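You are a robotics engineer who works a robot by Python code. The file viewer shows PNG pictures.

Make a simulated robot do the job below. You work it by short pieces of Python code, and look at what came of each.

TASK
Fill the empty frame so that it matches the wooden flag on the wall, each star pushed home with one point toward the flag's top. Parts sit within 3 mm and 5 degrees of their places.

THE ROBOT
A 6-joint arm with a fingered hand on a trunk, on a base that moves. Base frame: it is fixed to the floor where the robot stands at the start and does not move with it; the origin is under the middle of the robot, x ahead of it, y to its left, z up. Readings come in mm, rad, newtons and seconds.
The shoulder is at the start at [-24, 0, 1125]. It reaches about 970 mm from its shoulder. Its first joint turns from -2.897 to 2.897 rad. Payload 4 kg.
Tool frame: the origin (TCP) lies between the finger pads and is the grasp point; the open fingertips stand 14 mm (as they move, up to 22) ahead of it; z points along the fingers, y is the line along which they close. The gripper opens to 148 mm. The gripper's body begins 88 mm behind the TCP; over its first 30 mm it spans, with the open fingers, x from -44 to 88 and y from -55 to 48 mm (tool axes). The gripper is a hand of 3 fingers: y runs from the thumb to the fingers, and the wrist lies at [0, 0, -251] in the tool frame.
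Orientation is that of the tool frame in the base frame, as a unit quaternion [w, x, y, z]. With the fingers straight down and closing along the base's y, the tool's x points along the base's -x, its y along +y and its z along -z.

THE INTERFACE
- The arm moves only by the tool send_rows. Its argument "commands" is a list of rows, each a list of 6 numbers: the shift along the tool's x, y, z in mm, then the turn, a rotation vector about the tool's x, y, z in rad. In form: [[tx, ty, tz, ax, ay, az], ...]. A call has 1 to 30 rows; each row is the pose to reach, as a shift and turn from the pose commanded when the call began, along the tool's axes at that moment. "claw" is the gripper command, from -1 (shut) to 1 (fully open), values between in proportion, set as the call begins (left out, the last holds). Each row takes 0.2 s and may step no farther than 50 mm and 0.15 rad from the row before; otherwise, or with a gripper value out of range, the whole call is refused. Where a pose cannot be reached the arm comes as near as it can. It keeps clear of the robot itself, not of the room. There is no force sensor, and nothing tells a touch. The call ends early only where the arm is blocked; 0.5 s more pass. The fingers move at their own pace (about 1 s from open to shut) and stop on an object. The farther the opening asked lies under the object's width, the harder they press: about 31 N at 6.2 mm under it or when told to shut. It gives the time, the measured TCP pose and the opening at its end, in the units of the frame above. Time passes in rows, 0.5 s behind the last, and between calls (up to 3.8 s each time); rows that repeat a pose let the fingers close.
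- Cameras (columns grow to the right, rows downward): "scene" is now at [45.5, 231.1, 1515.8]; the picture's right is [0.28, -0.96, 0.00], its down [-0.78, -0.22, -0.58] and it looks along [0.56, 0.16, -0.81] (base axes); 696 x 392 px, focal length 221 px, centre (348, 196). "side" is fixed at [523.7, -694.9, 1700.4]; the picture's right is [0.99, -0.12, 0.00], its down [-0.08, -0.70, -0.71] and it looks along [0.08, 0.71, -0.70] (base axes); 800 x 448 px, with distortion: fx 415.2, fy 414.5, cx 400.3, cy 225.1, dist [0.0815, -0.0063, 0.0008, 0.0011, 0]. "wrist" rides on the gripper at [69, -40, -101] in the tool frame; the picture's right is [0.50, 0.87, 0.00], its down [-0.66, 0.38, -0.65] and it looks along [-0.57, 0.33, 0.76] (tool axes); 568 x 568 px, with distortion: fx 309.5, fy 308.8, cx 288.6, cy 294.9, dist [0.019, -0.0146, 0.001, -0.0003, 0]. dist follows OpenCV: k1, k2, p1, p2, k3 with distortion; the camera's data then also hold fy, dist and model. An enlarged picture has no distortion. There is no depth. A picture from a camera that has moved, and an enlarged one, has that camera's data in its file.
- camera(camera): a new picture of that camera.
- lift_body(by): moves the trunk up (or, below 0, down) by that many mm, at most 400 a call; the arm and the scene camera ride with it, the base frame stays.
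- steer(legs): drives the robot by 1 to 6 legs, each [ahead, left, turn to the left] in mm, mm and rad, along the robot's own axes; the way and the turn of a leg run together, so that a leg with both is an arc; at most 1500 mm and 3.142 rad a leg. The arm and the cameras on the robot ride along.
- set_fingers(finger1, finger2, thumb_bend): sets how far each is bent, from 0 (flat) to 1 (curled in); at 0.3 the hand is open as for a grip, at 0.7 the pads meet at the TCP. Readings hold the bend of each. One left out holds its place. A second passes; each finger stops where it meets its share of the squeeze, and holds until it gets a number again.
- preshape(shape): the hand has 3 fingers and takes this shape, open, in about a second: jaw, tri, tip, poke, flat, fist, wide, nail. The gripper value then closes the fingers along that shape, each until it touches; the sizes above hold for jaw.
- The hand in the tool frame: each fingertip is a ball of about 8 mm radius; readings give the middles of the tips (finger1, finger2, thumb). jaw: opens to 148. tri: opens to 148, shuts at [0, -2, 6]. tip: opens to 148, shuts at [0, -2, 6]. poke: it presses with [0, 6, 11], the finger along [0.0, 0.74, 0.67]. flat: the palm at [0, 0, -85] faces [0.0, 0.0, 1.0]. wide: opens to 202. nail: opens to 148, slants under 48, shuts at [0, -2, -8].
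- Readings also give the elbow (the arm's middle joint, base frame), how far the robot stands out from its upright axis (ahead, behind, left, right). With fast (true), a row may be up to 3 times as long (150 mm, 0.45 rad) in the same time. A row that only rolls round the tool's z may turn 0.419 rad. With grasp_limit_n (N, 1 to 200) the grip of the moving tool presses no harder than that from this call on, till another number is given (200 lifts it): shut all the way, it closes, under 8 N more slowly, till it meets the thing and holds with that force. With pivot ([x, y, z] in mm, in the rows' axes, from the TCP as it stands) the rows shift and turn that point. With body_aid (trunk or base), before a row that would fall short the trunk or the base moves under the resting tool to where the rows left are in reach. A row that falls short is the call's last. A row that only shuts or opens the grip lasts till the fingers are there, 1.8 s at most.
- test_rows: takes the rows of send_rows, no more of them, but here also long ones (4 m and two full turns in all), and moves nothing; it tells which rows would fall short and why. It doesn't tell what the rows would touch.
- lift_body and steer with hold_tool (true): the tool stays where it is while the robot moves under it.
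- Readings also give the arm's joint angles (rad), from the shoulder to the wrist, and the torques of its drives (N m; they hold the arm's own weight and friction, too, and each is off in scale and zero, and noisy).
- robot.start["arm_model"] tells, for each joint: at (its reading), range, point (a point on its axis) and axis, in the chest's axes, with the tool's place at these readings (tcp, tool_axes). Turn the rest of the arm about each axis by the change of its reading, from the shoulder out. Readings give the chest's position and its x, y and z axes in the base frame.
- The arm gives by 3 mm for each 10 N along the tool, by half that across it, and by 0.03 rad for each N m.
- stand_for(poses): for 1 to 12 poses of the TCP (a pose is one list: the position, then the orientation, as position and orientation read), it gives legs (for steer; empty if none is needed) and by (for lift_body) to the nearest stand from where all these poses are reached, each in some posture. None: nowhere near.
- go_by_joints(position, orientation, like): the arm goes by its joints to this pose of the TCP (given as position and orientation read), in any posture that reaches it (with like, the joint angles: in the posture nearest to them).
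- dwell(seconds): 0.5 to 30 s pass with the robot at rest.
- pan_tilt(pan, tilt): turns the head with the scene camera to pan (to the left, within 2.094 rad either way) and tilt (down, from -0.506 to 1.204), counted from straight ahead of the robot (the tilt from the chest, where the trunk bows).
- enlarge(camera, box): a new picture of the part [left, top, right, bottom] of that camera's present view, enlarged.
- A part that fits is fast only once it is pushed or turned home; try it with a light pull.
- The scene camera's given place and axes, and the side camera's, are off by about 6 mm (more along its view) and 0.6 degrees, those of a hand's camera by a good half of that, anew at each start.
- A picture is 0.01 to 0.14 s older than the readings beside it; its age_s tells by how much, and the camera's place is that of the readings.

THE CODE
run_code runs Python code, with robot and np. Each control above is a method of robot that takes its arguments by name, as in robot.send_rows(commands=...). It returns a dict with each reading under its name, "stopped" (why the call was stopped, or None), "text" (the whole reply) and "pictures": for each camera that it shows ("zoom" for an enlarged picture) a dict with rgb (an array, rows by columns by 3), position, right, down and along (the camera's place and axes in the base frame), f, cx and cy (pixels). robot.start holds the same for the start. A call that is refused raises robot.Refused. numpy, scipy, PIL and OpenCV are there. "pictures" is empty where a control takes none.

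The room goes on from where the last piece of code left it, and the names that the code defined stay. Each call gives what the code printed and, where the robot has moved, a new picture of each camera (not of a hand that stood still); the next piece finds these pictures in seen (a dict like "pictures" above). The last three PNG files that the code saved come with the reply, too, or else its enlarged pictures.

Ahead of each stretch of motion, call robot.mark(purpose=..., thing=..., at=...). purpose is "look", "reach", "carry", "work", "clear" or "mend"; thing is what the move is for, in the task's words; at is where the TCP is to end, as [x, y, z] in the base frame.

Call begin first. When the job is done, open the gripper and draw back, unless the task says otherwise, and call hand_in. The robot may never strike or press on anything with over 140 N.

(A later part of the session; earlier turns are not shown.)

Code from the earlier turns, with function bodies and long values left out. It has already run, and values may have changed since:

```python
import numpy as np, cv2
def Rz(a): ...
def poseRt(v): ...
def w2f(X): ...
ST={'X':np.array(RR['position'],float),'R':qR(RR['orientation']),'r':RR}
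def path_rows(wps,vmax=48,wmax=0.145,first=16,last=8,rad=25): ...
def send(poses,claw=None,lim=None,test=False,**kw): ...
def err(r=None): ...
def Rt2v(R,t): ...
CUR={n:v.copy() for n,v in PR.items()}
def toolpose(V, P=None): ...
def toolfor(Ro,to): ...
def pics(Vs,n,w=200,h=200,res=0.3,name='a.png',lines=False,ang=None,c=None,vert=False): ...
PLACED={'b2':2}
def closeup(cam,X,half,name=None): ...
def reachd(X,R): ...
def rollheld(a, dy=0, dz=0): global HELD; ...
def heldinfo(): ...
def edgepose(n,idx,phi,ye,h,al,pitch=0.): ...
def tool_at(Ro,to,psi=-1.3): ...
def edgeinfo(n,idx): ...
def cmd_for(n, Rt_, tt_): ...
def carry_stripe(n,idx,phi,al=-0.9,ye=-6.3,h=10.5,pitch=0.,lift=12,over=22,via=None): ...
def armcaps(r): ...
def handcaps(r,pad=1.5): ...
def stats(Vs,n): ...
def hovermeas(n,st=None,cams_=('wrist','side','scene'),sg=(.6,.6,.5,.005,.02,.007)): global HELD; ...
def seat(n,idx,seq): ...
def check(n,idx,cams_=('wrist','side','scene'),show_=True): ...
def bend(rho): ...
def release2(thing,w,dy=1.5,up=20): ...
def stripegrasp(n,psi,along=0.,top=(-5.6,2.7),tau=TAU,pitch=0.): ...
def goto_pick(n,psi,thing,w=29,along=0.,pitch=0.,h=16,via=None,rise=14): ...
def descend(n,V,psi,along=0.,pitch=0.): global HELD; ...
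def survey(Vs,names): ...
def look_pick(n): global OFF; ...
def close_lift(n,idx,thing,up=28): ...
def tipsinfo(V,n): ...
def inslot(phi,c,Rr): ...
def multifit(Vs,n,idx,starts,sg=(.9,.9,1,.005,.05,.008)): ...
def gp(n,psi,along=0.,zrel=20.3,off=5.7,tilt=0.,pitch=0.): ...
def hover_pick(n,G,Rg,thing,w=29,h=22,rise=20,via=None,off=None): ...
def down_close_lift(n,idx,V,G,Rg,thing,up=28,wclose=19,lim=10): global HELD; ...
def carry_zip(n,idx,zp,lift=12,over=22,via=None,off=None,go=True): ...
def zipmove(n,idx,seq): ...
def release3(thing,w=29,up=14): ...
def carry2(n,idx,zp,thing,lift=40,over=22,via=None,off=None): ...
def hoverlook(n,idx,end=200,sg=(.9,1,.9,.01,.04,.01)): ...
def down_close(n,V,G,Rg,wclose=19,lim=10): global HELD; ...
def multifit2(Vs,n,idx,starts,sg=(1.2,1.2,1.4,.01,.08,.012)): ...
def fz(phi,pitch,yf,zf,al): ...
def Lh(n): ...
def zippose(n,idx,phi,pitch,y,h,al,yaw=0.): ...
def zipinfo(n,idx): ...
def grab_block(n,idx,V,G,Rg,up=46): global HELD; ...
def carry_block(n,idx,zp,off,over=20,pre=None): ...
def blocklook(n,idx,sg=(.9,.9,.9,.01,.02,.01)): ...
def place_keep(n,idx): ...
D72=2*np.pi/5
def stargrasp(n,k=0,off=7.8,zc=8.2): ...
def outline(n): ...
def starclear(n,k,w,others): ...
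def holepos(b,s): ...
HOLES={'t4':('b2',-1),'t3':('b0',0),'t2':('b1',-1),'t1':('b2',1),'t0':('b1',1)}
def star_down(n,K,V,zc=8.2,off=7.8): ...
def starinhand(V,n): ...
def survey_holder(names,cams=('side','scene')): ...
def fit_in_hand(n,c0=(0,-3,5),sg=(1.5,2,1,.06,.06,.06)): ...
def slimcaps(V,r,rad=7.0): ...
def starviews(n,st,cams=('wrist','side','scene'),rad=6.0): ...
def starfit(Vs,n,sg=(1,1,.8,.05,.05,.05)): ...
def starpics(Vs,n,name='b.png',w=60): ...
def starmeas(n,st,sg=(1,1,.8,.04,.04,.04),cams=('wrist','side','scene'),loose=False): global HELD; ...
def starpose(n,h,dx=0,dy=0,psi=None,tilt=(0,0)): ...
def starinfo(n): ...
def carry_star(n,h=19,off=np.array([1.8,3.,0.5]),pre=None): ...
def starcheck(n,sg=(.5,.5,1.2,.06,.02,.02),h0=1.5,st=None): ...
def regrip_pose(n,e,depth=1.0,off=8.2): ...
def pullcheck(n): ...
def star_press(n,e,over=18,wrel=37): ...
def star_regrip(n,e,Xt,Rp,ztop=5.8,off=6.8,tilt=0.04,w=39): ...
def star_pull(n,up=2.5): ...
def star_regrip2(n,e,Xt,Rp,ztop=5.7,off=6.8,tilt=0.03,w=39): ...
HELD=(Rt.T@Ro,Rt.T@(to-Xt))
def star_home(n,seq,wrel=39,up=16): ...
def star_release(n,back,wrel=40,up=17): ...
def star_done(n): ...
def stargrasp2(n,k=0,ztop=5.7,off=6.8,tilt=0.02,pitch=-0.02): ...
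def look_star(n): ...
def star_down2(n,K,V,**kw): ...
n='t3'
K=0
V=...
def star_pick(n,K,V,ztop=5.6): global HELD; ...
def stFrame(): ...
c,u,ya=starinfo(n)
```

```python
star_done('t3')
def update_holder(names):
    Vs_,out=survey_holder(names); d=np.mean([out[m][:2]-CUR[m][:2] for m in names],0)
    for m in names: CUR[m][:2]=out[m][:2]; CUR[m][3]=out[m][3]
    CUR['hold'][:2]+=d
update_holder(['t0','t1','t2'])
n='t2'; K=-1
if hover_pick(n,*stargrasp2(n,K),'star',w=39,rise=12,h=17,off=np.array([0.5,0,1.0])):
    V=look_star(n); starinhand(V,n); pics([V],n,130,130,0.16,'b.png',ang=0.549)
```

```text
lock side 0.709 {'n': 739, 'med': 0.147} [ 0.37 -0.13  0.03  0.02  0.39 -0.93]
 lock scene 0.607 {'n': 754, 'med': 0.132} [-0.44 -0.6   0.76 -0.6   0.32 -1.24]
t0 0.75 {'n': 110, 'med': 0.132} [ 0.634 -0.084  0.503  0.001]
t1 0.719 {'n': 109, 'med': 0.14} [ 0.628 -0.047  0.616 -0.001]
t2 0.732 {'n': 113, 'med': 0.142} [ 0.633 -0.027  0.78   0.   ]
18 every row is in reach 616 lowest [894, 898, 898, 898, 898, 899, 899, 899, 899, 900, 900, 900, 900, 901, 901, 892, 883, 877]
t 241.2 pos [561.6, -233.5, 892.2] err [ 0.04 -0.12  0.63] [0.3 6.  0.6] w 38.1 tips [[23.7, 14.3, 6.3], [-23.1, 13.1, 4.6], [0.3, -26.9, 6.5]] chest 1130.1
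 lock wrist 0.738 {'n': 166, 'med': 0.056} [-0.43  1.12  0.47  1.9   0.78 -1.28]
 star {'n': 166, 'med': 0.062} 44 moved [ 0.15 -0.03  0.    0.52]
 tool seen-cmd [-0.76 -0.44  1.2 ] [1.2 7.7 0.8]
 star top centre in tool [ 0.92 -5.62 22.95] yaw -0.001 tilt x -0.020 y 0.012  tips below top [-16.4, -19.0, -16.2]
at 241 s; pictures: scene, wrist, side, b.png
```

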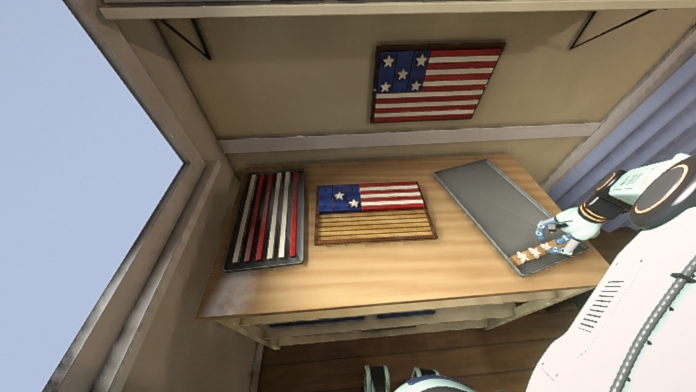

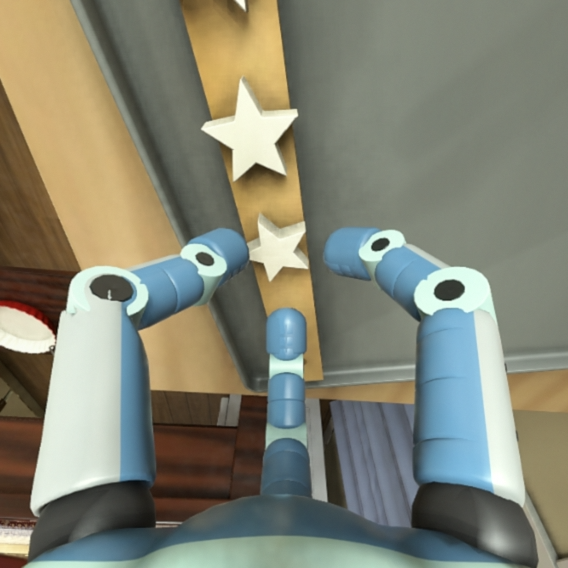

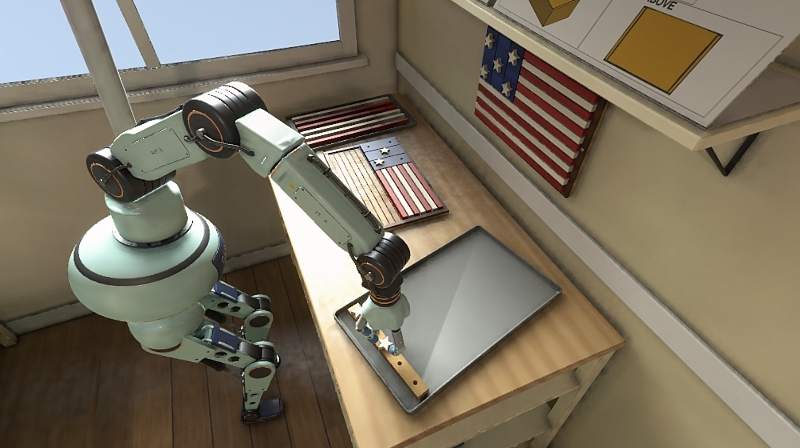

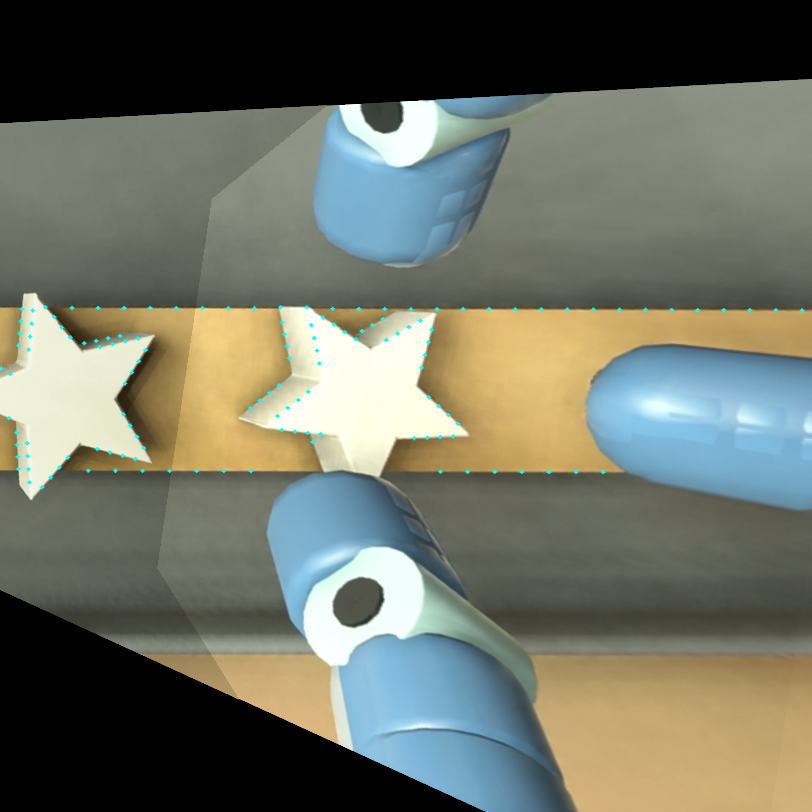

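```python
def star_pick(n,K,V,ztop=5.5):
    global HELD
    star_down2(n,K,V,ztop=ztop); V=look_star(n); starinhand(V,n)
    Xt,Rt=toolpose(V); G,Rg=stargrasp2(n,K,ztop=6.0); d=G-Xt
    if abs(d[2])>0.65 or np.linalg.norm(d[:2])>1.5:
        print(' correct',d.round(2)); send([(ST['X']+d,ST['R'])]); err(); Xt=Xt+d
    r=robot.set_fingers(finger1=0.725,finger2=0.725,thumb_bend=0.635); ST['r']=r; err(); print(r['bend'])
    tp=np.array(r['fingertips']); ok=abs(tp[0,0])<16 and abs(tp[1,0])<16 and -25<tp[2,1]<-18
    v=CUR[n]; CUR[n]=Rt2v(Rz(v[3]+K*D72),v[:3]); Ro,to=poseRt(CUR[n]); HELD=(Rt.T@Ro,Rt.T@(to-Xt)+[0.5,1.3,-0.8])
    if not ok: print('check the grip'); return None
    robot.mark(purpose='carry',thing='star',at=(holepos(*HOLES[n])+[0,0,15]).tolist())
    X0=ST['X'].copy(); R0=ST['R'].copy()
    r=send([(X0+[0,0,4],R0),(X0+[0,0,11],R0),(X0+[0,0,19],R0),(X0+[0,0,28],R0)]); err(); print(r['bend'])
    st=[m for m in ['hold','t0','t1','t2','t3'] if m not in PLACED and m!=n]
    return starmeas(n,st,sg=(1.5,1.5,1,.07,.07,.07),loose=True)
def gripok():
    R,t=HELD; c=t+R[:,2]*CUR['std'][2]; return abs(R[0,2])<0.13 and abs(R[1,2])<0.15 and 2.5<c[2]<6.8 and abs(c[0])<3 and -11<c[1]<-2
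def carry_star(n,h=18.5,off=np.array([0.3,2.1,0.5]),pre=None,over=20):
    X1,R1=toolfor(*starpose(n,h)); X1=X1-off; X0=ST['X'].copy(); d=(X1-X0)*[1,1,0]; d/=np.linalg.norm(d)
    ps_=path_rows((pre or [(X0+d*20+[0,0,12],None)])+[(X1+[0,0,over]-d*8,R1),(X1,None)],first=12,last=5,vmax=46,wmax=0.135,rad=14)
    t=send(ps_,test=True).split('\n')[0]; print(len(ps_),t,round(reachd(X1,R1)),w2f(X1).round(1))
    if t.startswith('every'): send(ps_); err(); return True
Vs=star_pick(n,K,V); PSI=-1.2985
if Vs and gripok() and carry_star(n):
    Vs=starmeas(n,stFrame(),sg=(1,1,.8,.05,.05,.05)); starinfo(n)
closeup('side',CUR[n][:3],14,'a.png')
```

```text
t 242.2 pos [561.2, -232.8, 874.1] err [-1.77  0.16 -0.08] [ 3.3  2.  -0.9] w 38.1 tips [[23.7, 14.3, 6.3], [-23.1, 13.1, 4.6], [0.3, -26.9, 6.5]] chest 1130.1
 lock wrist 0.732 {'n': 177, 'med': 0.064} [-0.34  0.69  0.57  3.33 -0.58 -0.62]
 star {'n': 179, 'med': 0.064} 48 moved [ 0.02 -0.05  0.    1.47]
 tool seen-cmd [-0.06 -0.07  1.05] [3.3 1.8 0.9]
 star top centre in tool [-0.52 -7.42  5.33] yaw 0.001 tilt x -0.017 y 0.022  tips below top [0.9, -1.6, 1.6]
t 243.5 pos [561.3, -233.0, 874.4] err [-1.67 -0.04  0.22] [ 0.5  2.2 -0.9] w 17.6 tips [[12.7, 9.4, 7.2], [-13.2, 9.0, 7.1], [-0.6, -20.3, 5.1]] chest 1130.1
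[0.65, 0.66, 0.62]
t 244.8 pos [562.0, -233.9, 902.7] err [-0.97 -0.94  0.52] [ 0.5  2.2 -0.9] w 18.5 tips [[15.3, 8.8, 7.5], [-12.9, 6.3, 7.3], [0.8, -22.1, 5.8]] chest 1130.1
[0.65, 0.66, 0.63]
 lock wrist 0.737 {'n': 117, 'med': 0.09} [-1.84  0.36 -1.2   2.31 -3.15 -0.39]
 lock side 0.527 {'n': 78, 'med': 0.151} [-0.99  0.14  0.4   0.13  0.08  0.96]
 lock scene 0.757 {'n': 138, 'med': 0.107} [-0.56  0.03  0.22 -0.46  0.23  1.24]
 tool seen-cmd [-1.63 -0.65  1.37] [ 1.4  5.4 -1.9]
 fit t2 0.577 0.118 [45, 43, 34] sd [0.06 0.06 0.06 2.69 6.55 5.62]
 star top centre in tool [-0.09 -5.65  4.89] yaw -0.071 tilt x 0.026 y 0.022  tips below top [1.9, 2.5, 1.2]
21 every row is in reach 665 [-172.2   21.6   50.3]
t 249.4 pos [571.4, 528.8, 903.1] err [0.07 1.96 1.3 ] [ 3.6 -0.9 -3.2] w 18.4 tips [[15.3, 8.8, 7.5], [-14.6, 5.4, 7.2], [0.8, -22.1, 5.8]] chest 1130.1
 lock wrist 0.475 {'n': 847, 'med': 0.098} [-0.61 -1.15 -0.98 -1.83  0.29 -0.2 ]
 lock side 0.717 {'n': 1307, 'med': 0.167} [ 0.33 -0.1  -0.08  0.26  0.35 -1.23]
 lock scene 0.522 {'n': 565, 'med': 0.137} [-1.28 -0.13  1.14 -0.12  1.12 -1.21]
 tool seen-cmd [0.47 2.15 0.25] [ 0.9 -2.6 -1.6]
 fit t2 0.647 0.062 [46, 32, 6] sd [0.08 0.07 0.07 3.33 6.23 6.36]
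 star top centre in tool [ 0.15 -5.3   4.44] yaw -0.076 tilt x 0.026 y 0.032  tips below top [2.2, 2.8, 1.9]
 star base [-0.26  0.45 18.7 ] lean [-0.     0.007] yaw -0.007  peg centre at 9 mm [-0.26  0.38  9.7 ]
at 249 s; pictures: scene, wrist, side, b.png, a.png
```

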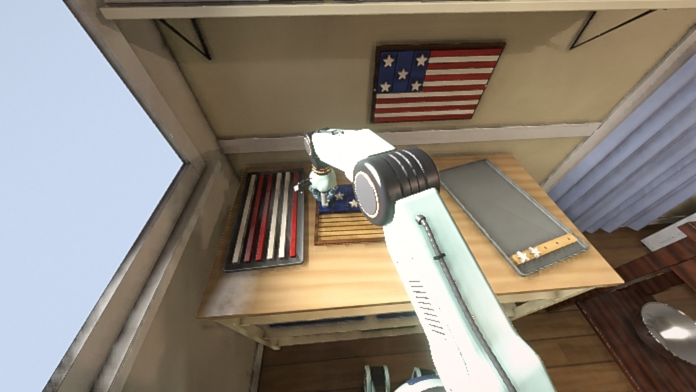

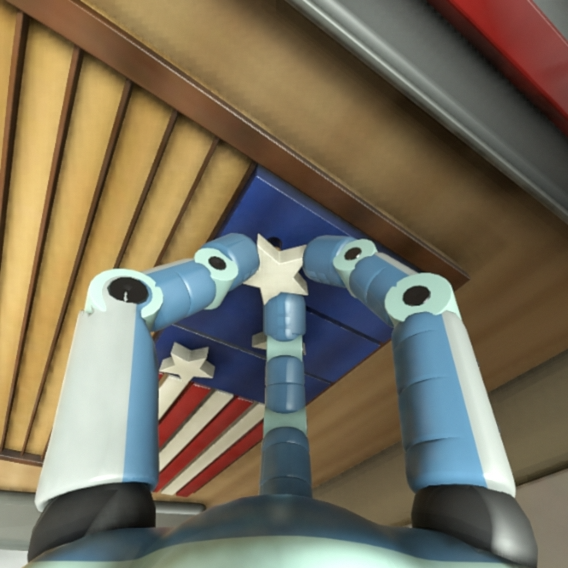

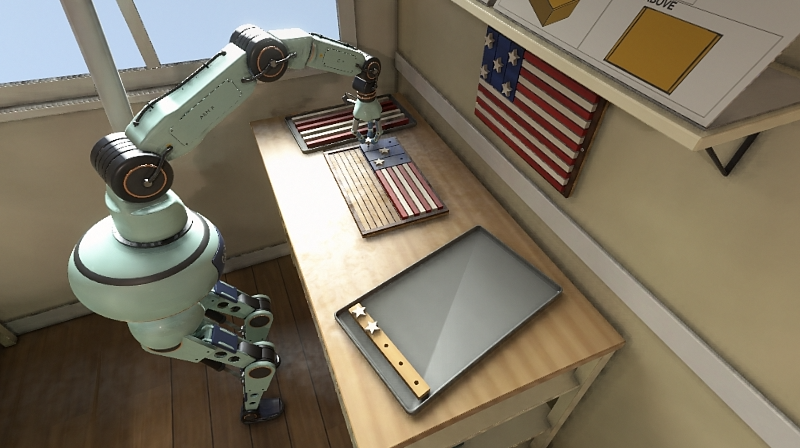

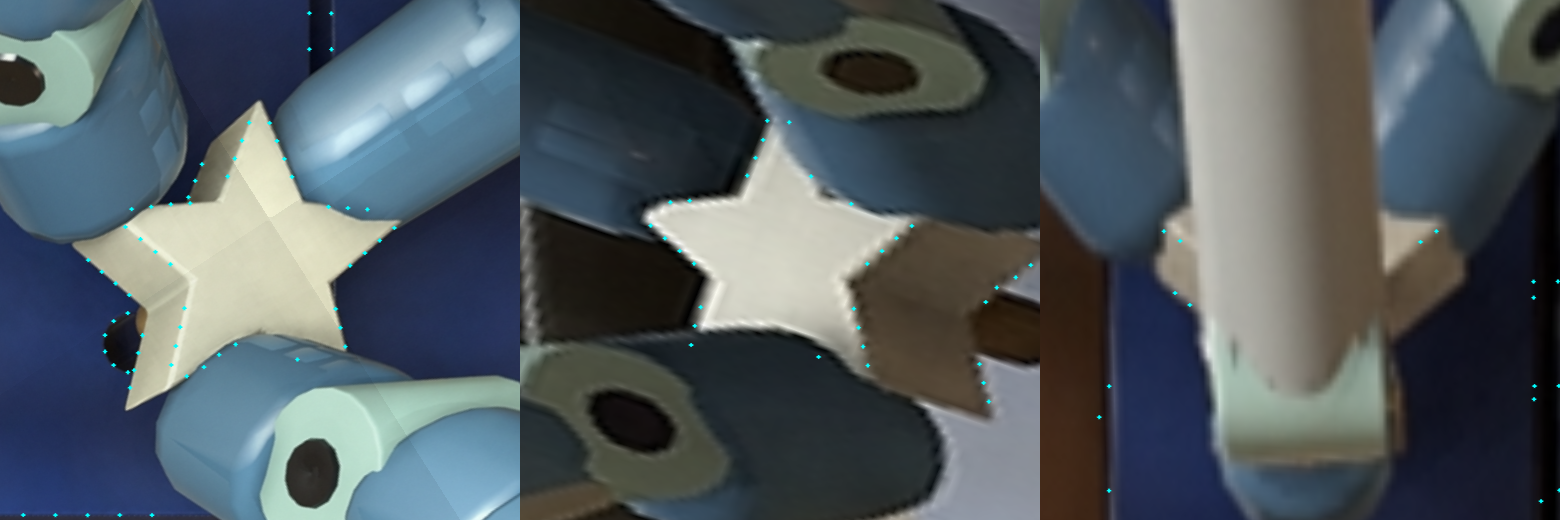

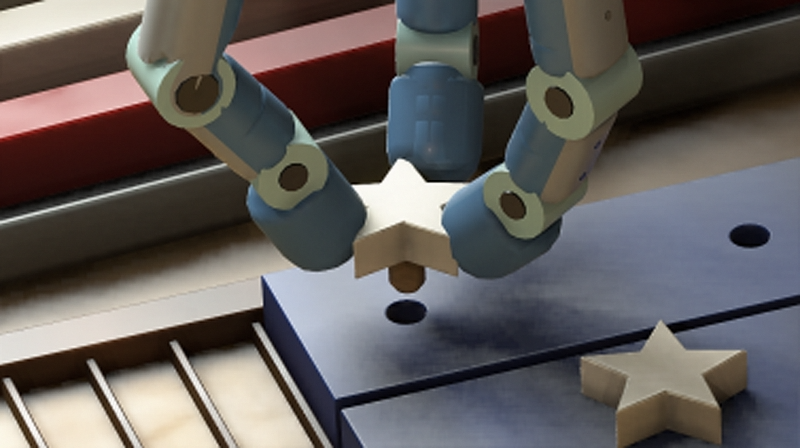

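```python
star_home(n,(14,9,4,0,-3.5))
Vs=starcheck(n,h0=0.3); c,u,ya=starinfo(n)
if c[2]<1.8 and abs(ya)<0.05:
    star_release(n,3.8)
    Vs=starcheck(n,h0=0.3)
closeup('side',CUR[n][:3],20,'a.png')
```

```text
t 250.9 pos [570.3, 526.0, 882.9] err [-0.57 -0.47  3.27] [ 0.5 -5.7 -1.9] w 18.5 tips [[15.3, 8.8, 7.5], [-12.7, 5.8, 7.2], [0.8, -22.1, 5.8]] chest 1130.2
[-2.89, -14.76, -0.18, -3.41, 0.15, 0.14, 0.13]
 lock wrist 0.453 {'n': 725, 'med': 0.099} [ 0.14 -0.95 -0.79 -1.42  1.77 -0.66]
 lock side 0.711 {'n': 1287, 'med': 0.169} [ 0.31 -0.07 -0.11  0.29  0.36 -1.1 ]
 lock scene 0.535 {'n': 496, 'med': 0.129} [-0.48 -0.89  0.55 -0.95  0.28 -1.49]
 tool seen-cmd [0.75 2.   4.61] [-0.  -7.5  0.2]
 fit t2 0.644 0.067 [34, 24, 7] sd [0.09 0.08 0.07 3.84 7.41 6.49]
 star base [0.16 0.3  1.01] lean [-0.006 -0.002] yaw 0.010  peg centre at 9 mm [ 0.21  0.32 -7.99]
 star top centre in tool [ 0.3  -5.26  4.26] yaw -0.068 tilt x 0.029 y 0.035  tips below top [2.3, 2.9, 2.1]
 star base [0.16 0.3  1.01] lean [-0.006 -0.002] yaw 0.010  peg centre at 9 mm [ 0.21  0.32 -7.99]
t 252.2 pos [570.9, 526.4, 899.9] err [ 0.03 -0.07 -0.53] [ 1.6 -4.1 -0.2] w 40.0 tips [[25.4, 14.3, 6.4], [-24.8, 14.0, 5.9], [0.2, -27.9, 6.5]] chest 1130.1
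 lock wrist 0.494 {'n': 872, 'med': 0.096} [ 0.93 -0.87 -1.88 -2.28  2.78 -1.08]
 lock side 0.706 {'n': 1292, 'med': 0.171} [ 0.32 -0.08 -0.1   0.28  0.35 -1.14]
 lock scene 0.542 {'n': 552, 'med': 0.14} [-1.17 -0.15  1.09 -0.19  1.01 -1.15]
 tool seen-cmd [ 0.46  1.96 -0.03] [ 1.3 -4.4  0.6]
 fit t2 0.803 0.058 [50, 49, 8] sd [0.06 0.06 0.06 2.66 5.35 5.42]
 star base [-0.01 -0.29  0.26] lean [-0.005 -0.003] yaw 0.010  peg centre at 9 mm [ 0.04 -0.26 -8.74]
 star top centre in tool [ 0.   -6.11 21.16] yaw -0.069 tilt x 0.031 y 0.031  tips below top [-16.2, -15.1, -14.0]
at 252 s; pictures: scene, wrist, side, b.png, a.png
```

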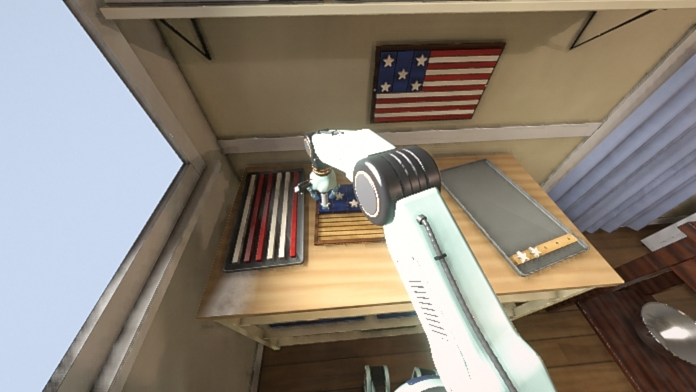

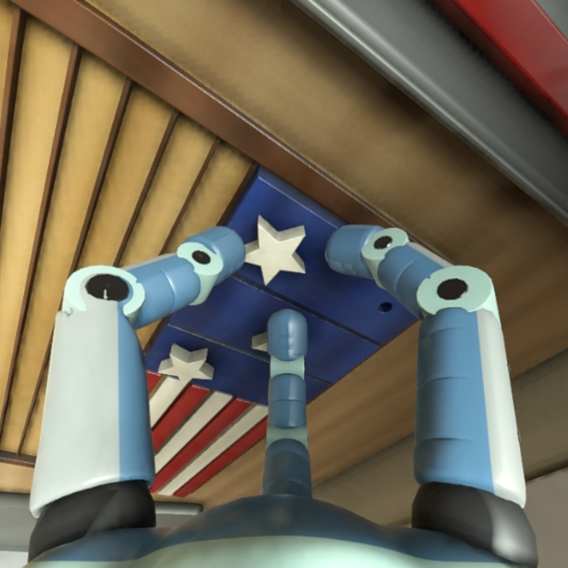

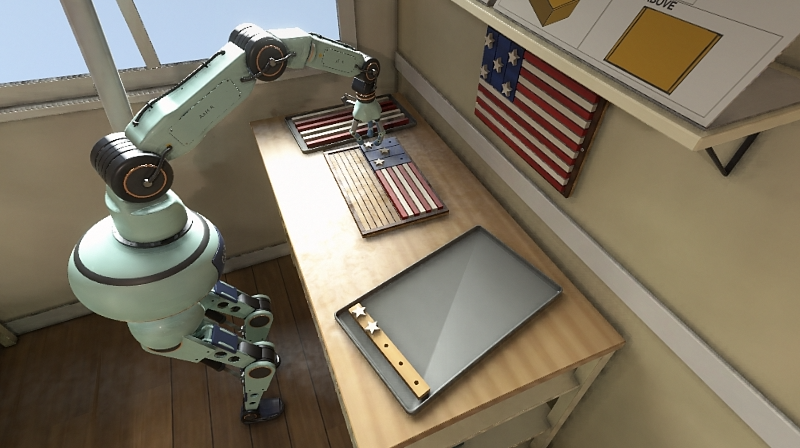

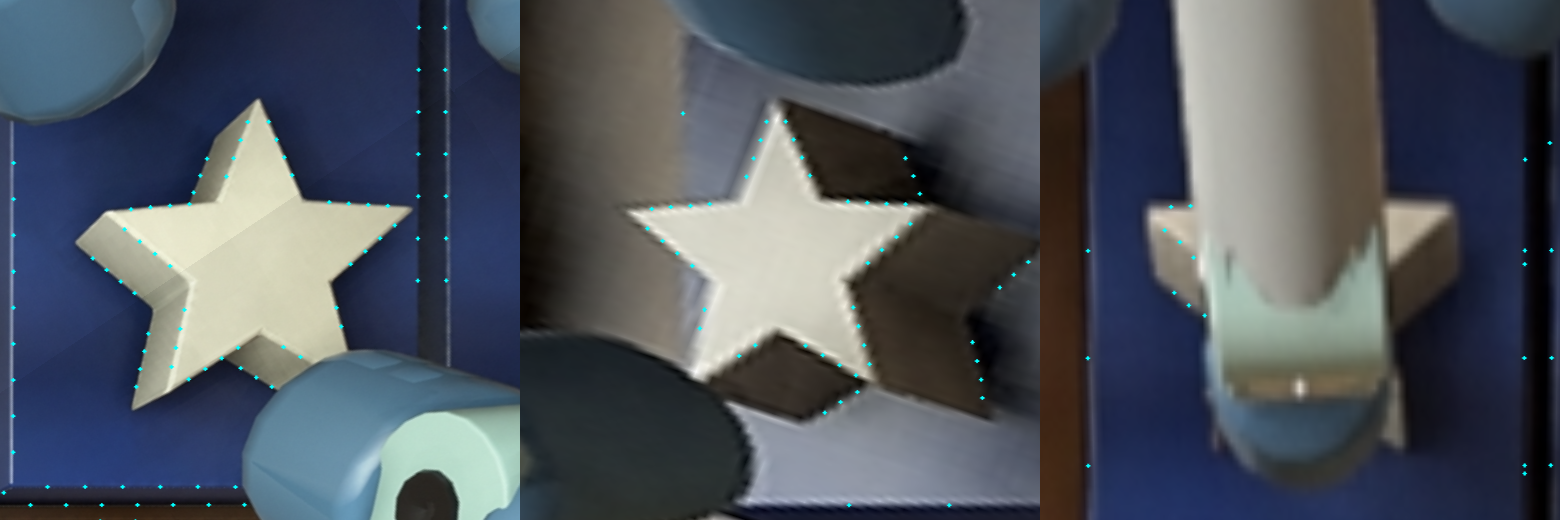

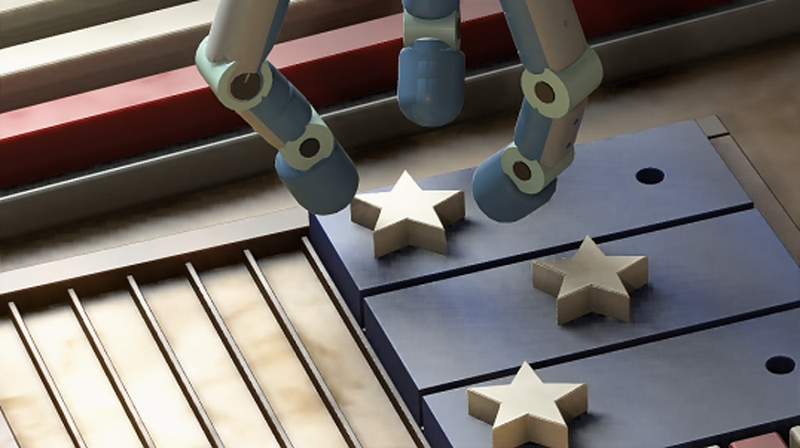

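```python
star_done('t2'); update_holder(['t0','t1'])
n='t1'; K=-1
if hover_pick(n,*stargrasp2(n,K),'star',w=39,rise=14,h=17,off=np.array([0,0,1.0])):
    V=look_star(n); starinhand(V,n)
    Vs=star_pick(n,K,V); PSI=-2.555
    if Vs and gripok():
        for p_ in (-2.555,-1.2985): print(p_,round(reachd(*toolfor(*starpose(n,0,psi=p_)))))
closeup('side',CUR[n][:3],14,'a.png')
```

```text
lock side 0.697 {'n': 744, 'med': 0.151} [ 0.36 -0.13  0.06  0.02  0.38 -0.87]
 lock scene 0.545 {'n': 564, 'med': 0.141} [-1.15 -0.06  1.18 -0.1   1.   -1.16]
t0 0.738 {'n': 108, 'med': 0.134} [ 1.766 -0.516  0.238  0.003]
t1 0.717 {'n': 113, 'med': 0.126} [ 1.869 -0.445  0.324  0.003]
18 every row is in reach 573 lowest [896, 900, 900, 900, 900, 900, 900, 901, 901, 901, 901, 901, 901, 901, 901, 892, 883, 877]
t 256.2 pos [535.3, -190.7, 893.9] err [-1.21  0.5   2.26] [-1.5  1.7  1.3] w 39.1 tips [[23.3, 13.5, 6.0], [-23.5, 13.7, 4.9], [0.2, -27.9, 6.5]] chest 1130.1
 lock wrist 0.747 {'n': 189, 'med': 0.073} [-0.31  0.63  0.99  1.33 -2.89  0.19]
 star {'n': 190, 'med': 0.049} 44 moved [-0.1  -0.1   0.   -0.07]
 tool seen-cmd [0.37 0.82 2.26] [-0.5  4.1 -1.5]
 star top centre in tool [-0.63 -7.14 24.  ] yaw 0.001 tilt x -0.022 y 0.016  tips below top [-17.8, -19.9, -17.1]
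t 257.0 pos [535.8, -191.7, 874.5] err [-0.24  0.43  1.32] [-1.8  4.1  0.5] w 39.1 tips [[23.3, 13.5, 6.0], [-23.5, 13.7, 4.9], [0.2, -27.9, 6.5]] chest 1130.1
 lock wrist 0.75 {'n': 204, 'med': 0.057} [-0.04  0.07  0.04  1.24 -1.92  0.82]
 star {'n': 204, 'med': 0.053} 49 moved [ 0.   -0.03  0.    0.25]
 tool seen-cmd [0.19 0.1  2.05] [ 0.2  3.6 -2.7]
 star top centre in tool [ 0.7  -6.9   5.28] yaw 0.002 tilt x -0.020 y 0.019  tips below top [0.8, -1.2, 1.6]
 correct [0.19 0.71 0.71]
t 257.5 pos [535.8, -190.1, 874.8] err [-0.43  1.31  0.91] [-1.8  4.1  0.5] w 39.1 tips [[23.3, 13.5, 6.0], [-23.5, 13.7, 4.9], [0.2, -27.9, 6.5]] chest 1130.1
t 258.8 pos [535.0, -191.1, 875.7] err [-1.23  0.31  1.81] [-2.3  1.3  0.5] w 17.2 tips [[12.7, 9.7, 7.0], [-13.8, 7.5, 7.8], [0.4, -19.6, 4.5]] chest 1130.1
[0.65, 0.65, 0.63]
t 260.1 pos [534.6, -192.0, 904.5] err [-1.63 -0.59  2.61] [-0.7  2.4  0.5] w 16.8 tips [[12.4, 8.3, 7.4], [-15.0, 7.6, 9.2], [0.4, -20.7, 6.8]] chest 1130.1
[0.66, 0.64, 0.63]
 lock wrist 0.747 {'n': 150, 'med': 0.054} [-0.25  0.16 -0.49  1.29 -3.83  0.7 ]
 lock side 0.622 {'n': 62, 'med': 0.054} [0.04 0.15 0.25 0.02 0.32 0.36]
 lock scene 0.771 {'n': 85, 'med': 0.119} [-0.29 -0.71  0.59  0.22  0.23  1.34]
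 tool seen-cmd [-0.76 -0.25  2.13] [ 0.1  5.  -3.4]
 fit t1 0.592 0.109 [41, 23, 26] sd [0.06 0.1  0.09 3.79 7.81 7.11]
 star top centre in tool [-0.07 -4.18  6.12] yaw -0.036 tilt x -0.055 y 0.058  tips below top [1.2, 1.6, 1.7]
-2.555 725
-1.2985 704
at 260 s; pictures: scene, wrist, side, b.png, a.png
```

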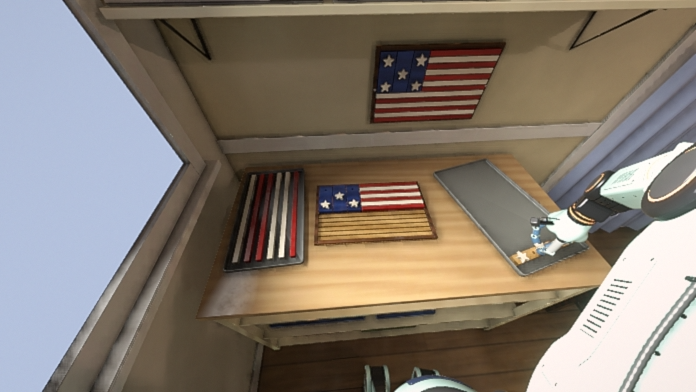

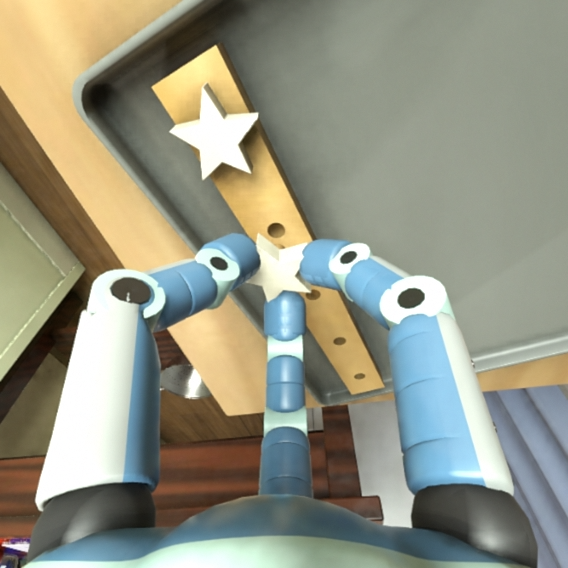

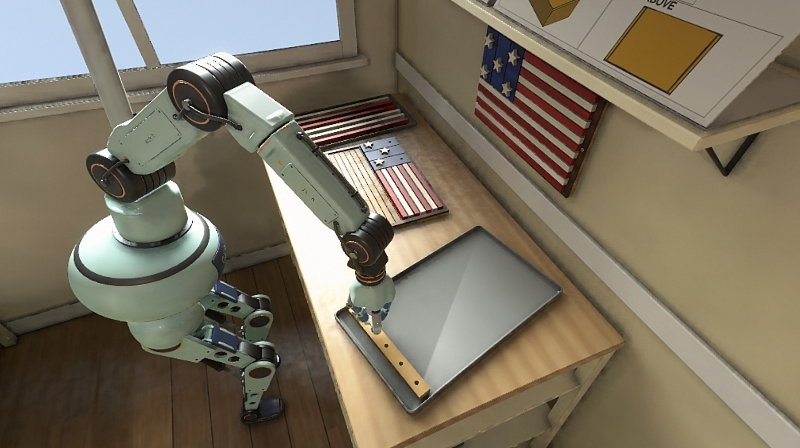

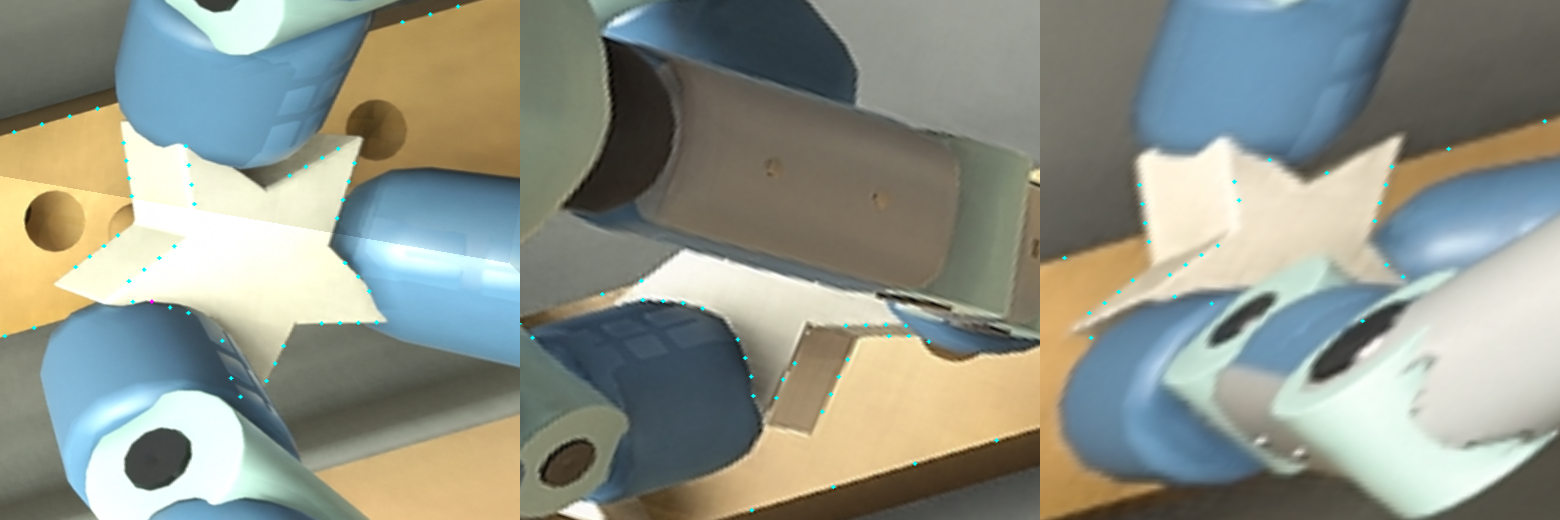

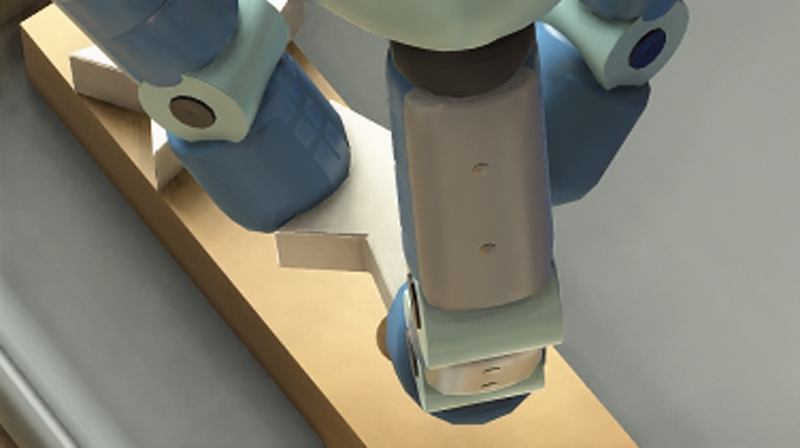

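```python
PSI=-1.2985
if carry_star(n):
    Vs=starmeas(n,stFrame(),sg=(1,1,.8,.05,.05,.05)); starinfo(n)
closeup('side',CUR[n][:3],14,'a.png')
```

```text
19 every row is in reach 703 [-63.9 100.3  51.6]
t 264.3 pos [675.7, 443.9, 901.9] err [-0.54  0.19 -1.22] [-2.3  0.4 -2.8] w 16.6 tips [[12.4, 8.3, 7.4], [-15.0, 7.6, 9.2], [0.4, -20.7, 6.8]] chest 1130.1
 lock wrist 0.511 {'n': 630, 'med': 0.123} [ 0.52 -0.69 -1.27 -1.77  1.57 -0.15]
 lock side 0.719 {'n': 1294, 'med': 0.166} [ 0.35 -0.11 -0.08  0.25  0.33 -1.24]
 lock scene 0.65 {'n': 910, 'med': 0.137} [-1.09 -0.92  0.8  -1.12  0.96 -1.23]
 tool seen-cmd [0.36 2.48 0.35] [-2.4 -0.3 -2.3]
 fit t1 0.558 0.082 [38, 38, 13] sd [0.08 0.08 0.06 3.65 6.53 6.06]
 star top centre in tool [ 0.75 -4.67  5.04] yaw -0.006 tilt x -0.054 y 0.016  tips below top [2.8, 3.1, 2.0]
 star base [-1.18 -0.04 19.36] lean [-0.003 -0.041] yaw 0.030  peg centre at 9 mm [-1.16  0.33 10.37]
at 264 s; pictures: scene, wrist, side, b.png, a.png
```

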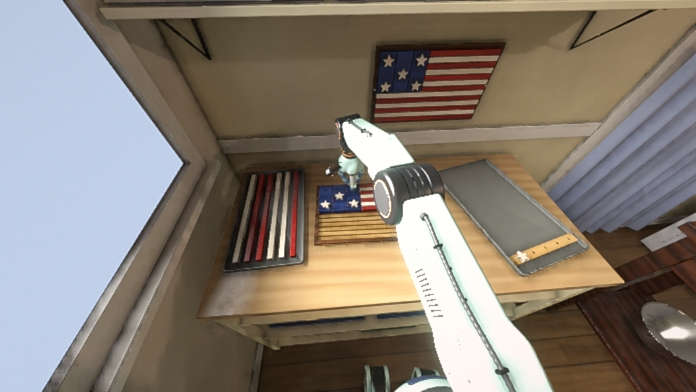

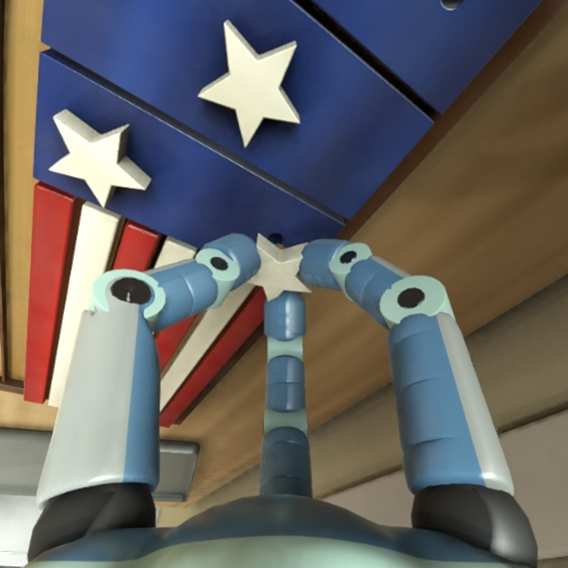

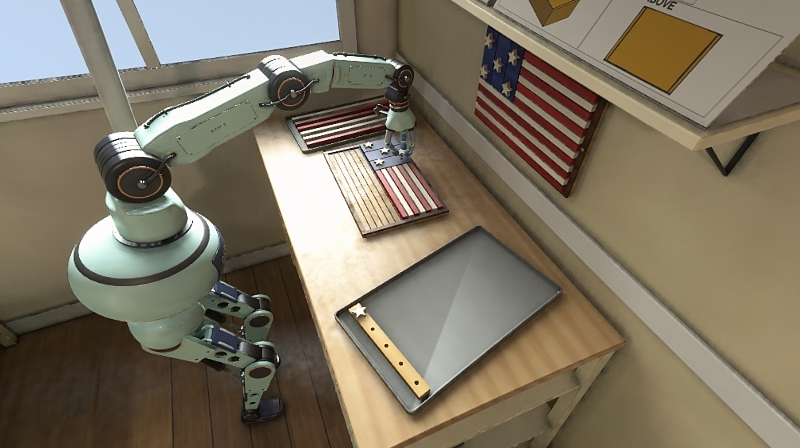

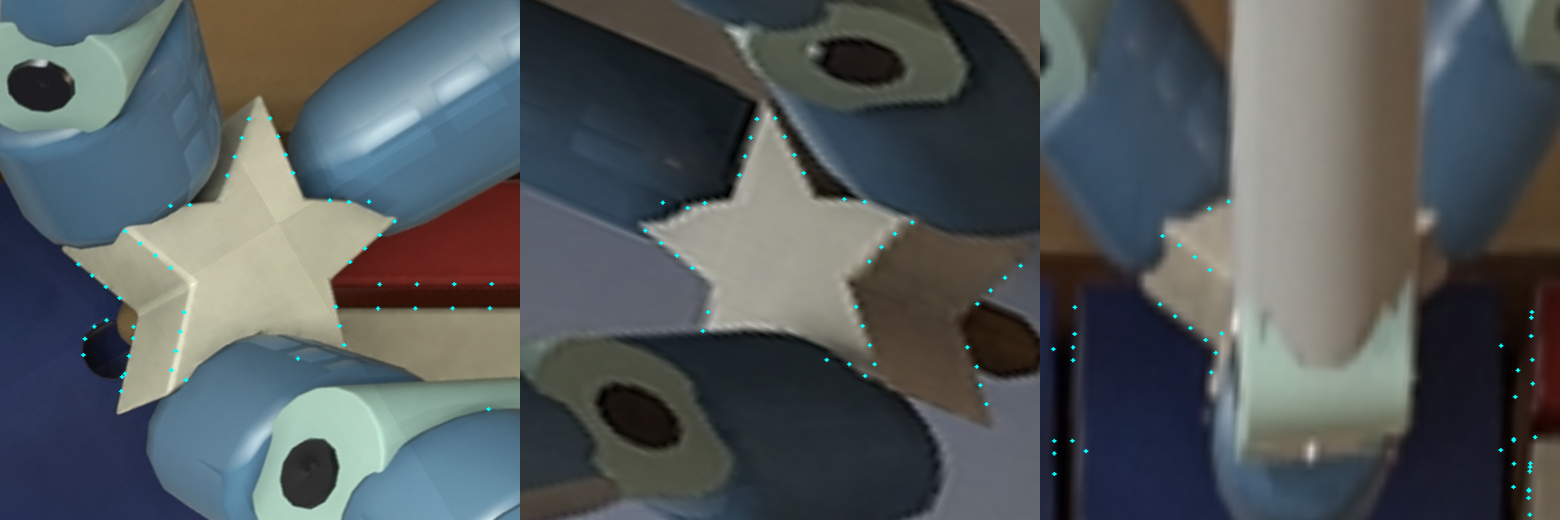

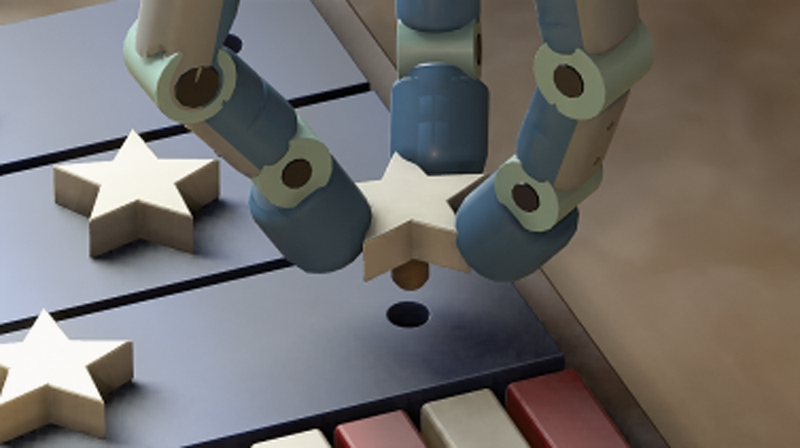

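```python
rows=[cmd_for(n,*starpose(n,h)) for h in (14.5,-3)]; print([round(reachd(*p)) for p in rows], send(rows,test=True)[:40])
if send(rows,test=True).startswith('every'):
    star_home(n,(15,10,4.5,0,-3.2))
    Vs=starcheck(n,h0=0.6); c,u,ya=starinfo(n)
    if c[2]<2 and abs(ya)<0.05:
        star_release(n,4.0)
        Vs=starcheck(n,h0=0.3)
closeup('side',CUR[n][:3],20,'a.png')
```

```text
[714, 714] every row is in reach
fingertips at the 
t 265.7 pos [676.5, 444.0, 884.4] err [-0.63  1.42  3.98] [-2.4 -2.2 -1.5] w 16.8 tips [[13.1, 7.5, 7.1], [-14.2, 7.0, 7.7], [0.1, -21.3, 5.8]] chest 1130.2
[-2.12, -16.58, -0.03, -4.53, 0.15, 0.11, 0.03]
 lock wrist 0.527 {'n': 629, 'med': 0.102} [ 0.07 -0.47 -0.88 -2.    1.81  0.07]
 lock side 0.718 {'n': 1262, 'med': 0.165} [ 0.35 -0.11 -0.06  0.26  0.33 -1.24]
 lock scene 0.646 {'n': 838, 'med': 0.14} [-1.13 -0.89  0.84 -1.01  0.91 -1.3 ]
 tool seen-cmd [0.67 2.25 4.55] [-2.1 -6.  -0.3]
 fit t1 0.715 0.07 [30, 29, 9] sd [0.08 0.08 0.06 3.87 6.76 6.06]
 star base [ 0.26 -0.46  1.35] lean [ 0.003 -0.001] yaw 0.012  peg centre at 9 mm [ 0.23 -0.45 -7.65]
 star top centre in tool [ 0.75 -5.32  4.69] yaw 0.004 tilt x -0.058 y 0.021  tips below top [2.9, 1.9, 1.4]
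 star base [ 0.26 -0.46  1.35] lean [ 0.003 -0.001] yaw 0.012  peg centre at 9 mm [ 0.23 -0.45 -7.65]
t 267.2 pos [676.8, 441.8, 901.4] err [-0.33 -0.78 -0.02] [-4.4  1.8 -1.6] w 41.7 tips [[25.0, 14.0, 6.3], [-25.1, 14.9, 6.0], [0.0, -28.3, 5.8]] chest 1130.1
 lock wrist 0.559 {'n': 769, 'med': 0.107} [ 0.4  -0.72 -0.85 -3.77  1.46  1.08]
 lock side 0.726 {'n': 1286, 'med': 0.162} [ 0.35 -0.1  -0.06  0.26  0.34 -1.29]
 lock scene 0.655 {'n': 870, 'med': 0.14} [-1.09 -0.81  0.94 -0.95  1.   -1.25]
 tool seen-cmd [0.5  1.73 0.43] [-4.  -1.9  0.1]
 fit t1 0.78 0.052 [54, 50, 18] sd [0.06 0.06 0.05 2.63 5.08 5.02]
 star base [ 0.17 -0.74  0.3 ] lean [-0.006 -0.004] yaw 0.027  peg centre at 9 mm [ 0.22 -0.71 -8.7 ]
 star top centre in tool [ 2.37 -5.6  22.57] yaw 0.018 tilt x -0.049 y 0.014  tips below top [-15.4, -18.2, -16.6]
at 267 s; pictures: scene, wrist, side, b.png, a.png
```

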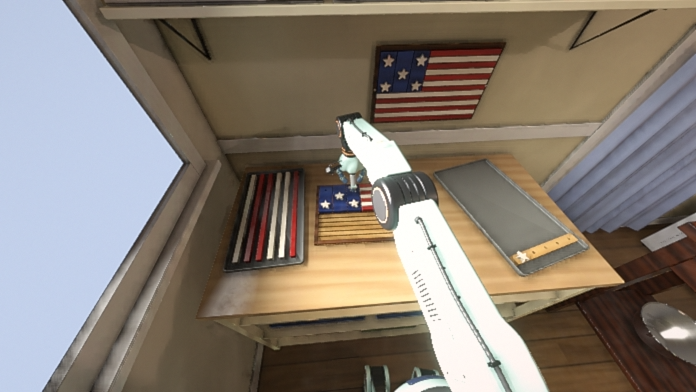

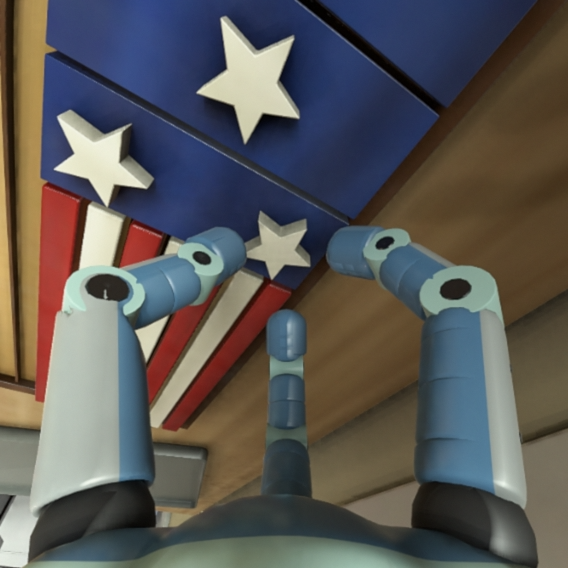

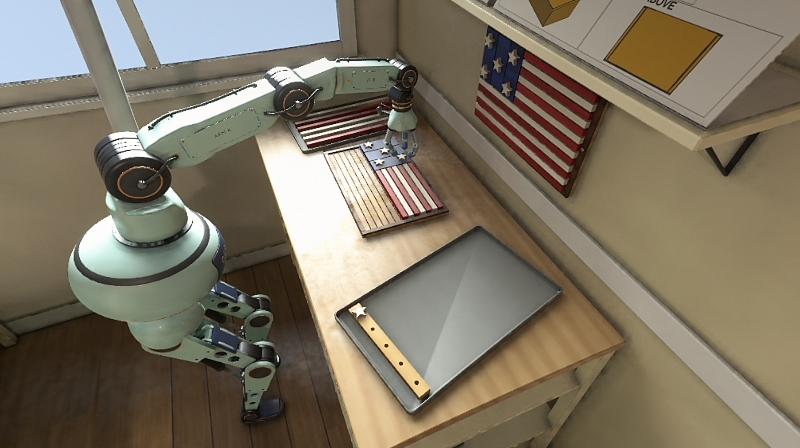

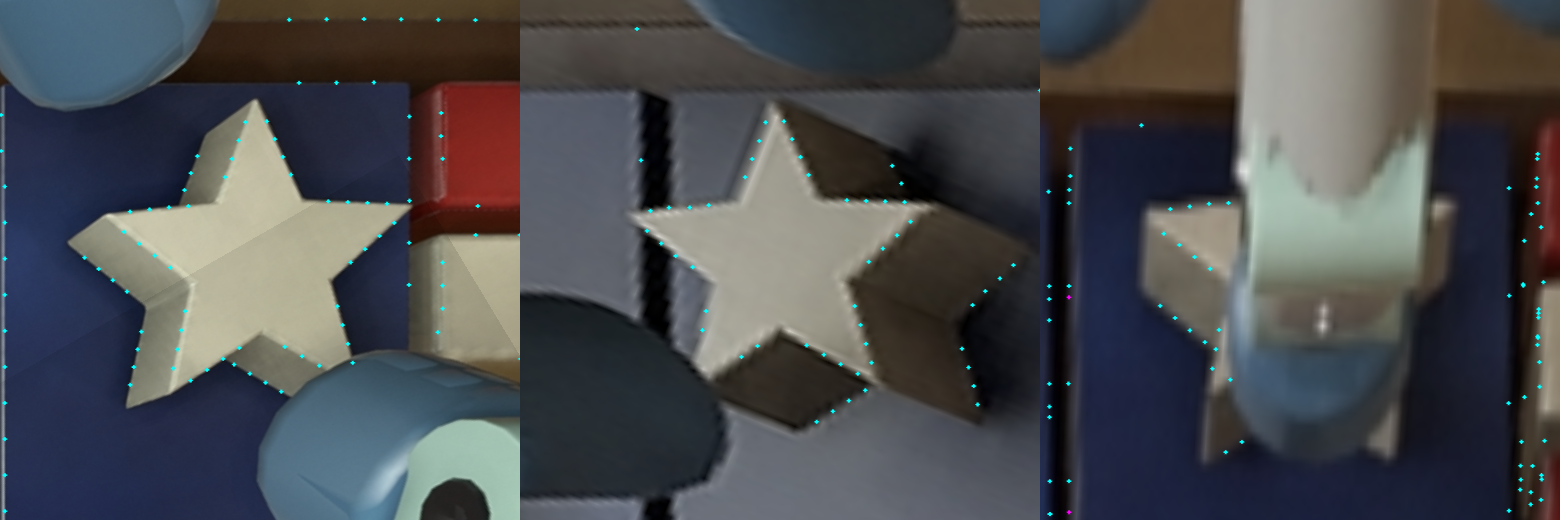

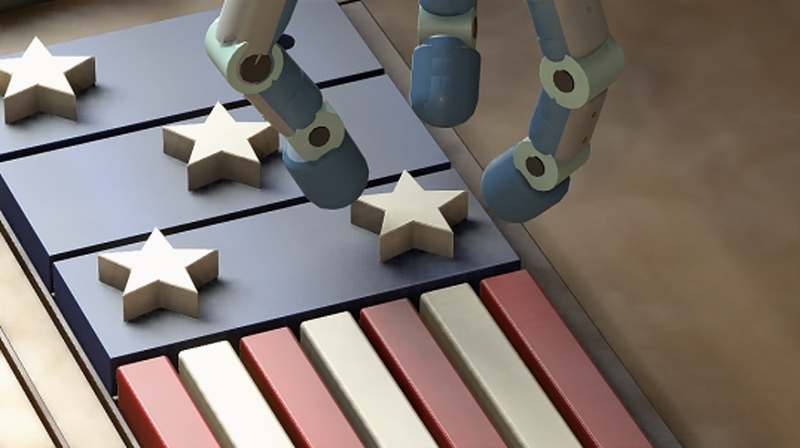

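```python
star_done('t1'); update_holder(['t0'])
n='t0'; K=0
if hover_pick(n,*stargrasp2(n,K),'star',w=39,rise=14,h=17,off=np.array([0.2,0.4,1.6])):
    V=look_star(n); starinhand(V,n); pics([V],n,130,130,0.16,'b.png',ang=0.549)
```

```text
lock side 0.707 {'n': 737, 'med': 0.143} [ 0.37 -0.13  0.    0.02  0.39 -0.97]
 lock scene 0.658 {'n': 887, 'med': 0.139} [-1.15 -0.86  0.87 -1.01  1.11 -1.25]
t0 0.75 {'n': 110, 'med': 0.1} [ 0.258 -0.435  0.537  0.002]
16 every row is in reach 523 lowest [896, 901, 901, 901, 901, 901, 901, 901, 901, 901, 901, 901, 900, 892, 882, 877]
t 270.8 pos [508.3, -140.7, 891.2] err [-0.58  0.38  0.15] [-1.6  4.6 -5. ] w 39.0 tips [[23.3, 13.6, 5.9], [-23.9, 13.5, 6.1], [0.0, -28.3, 5.8]] chest 1130.1
 lock wrist 0.594 {'n': 137, 'med': 0.058} [-0.75  2.46 -1.52  2.17 -3.66  1.74]
 star {'n': 141, 'med': 0.017} 45 moved [-0.33  0.03 -0.   -3.57]
 tool seen-cmd [ 0.59 -0.48  0.85] [ 0.5  5.3 -4.5]
 star top centre in tool [ 1.37 -7.17 21.96] yaw 0.001 tilt x -0.017 y 0.016  tips below top [-16.0, -16.6, -15.8]
at 271 s; pictures: scene, wrist, side, b.png
```

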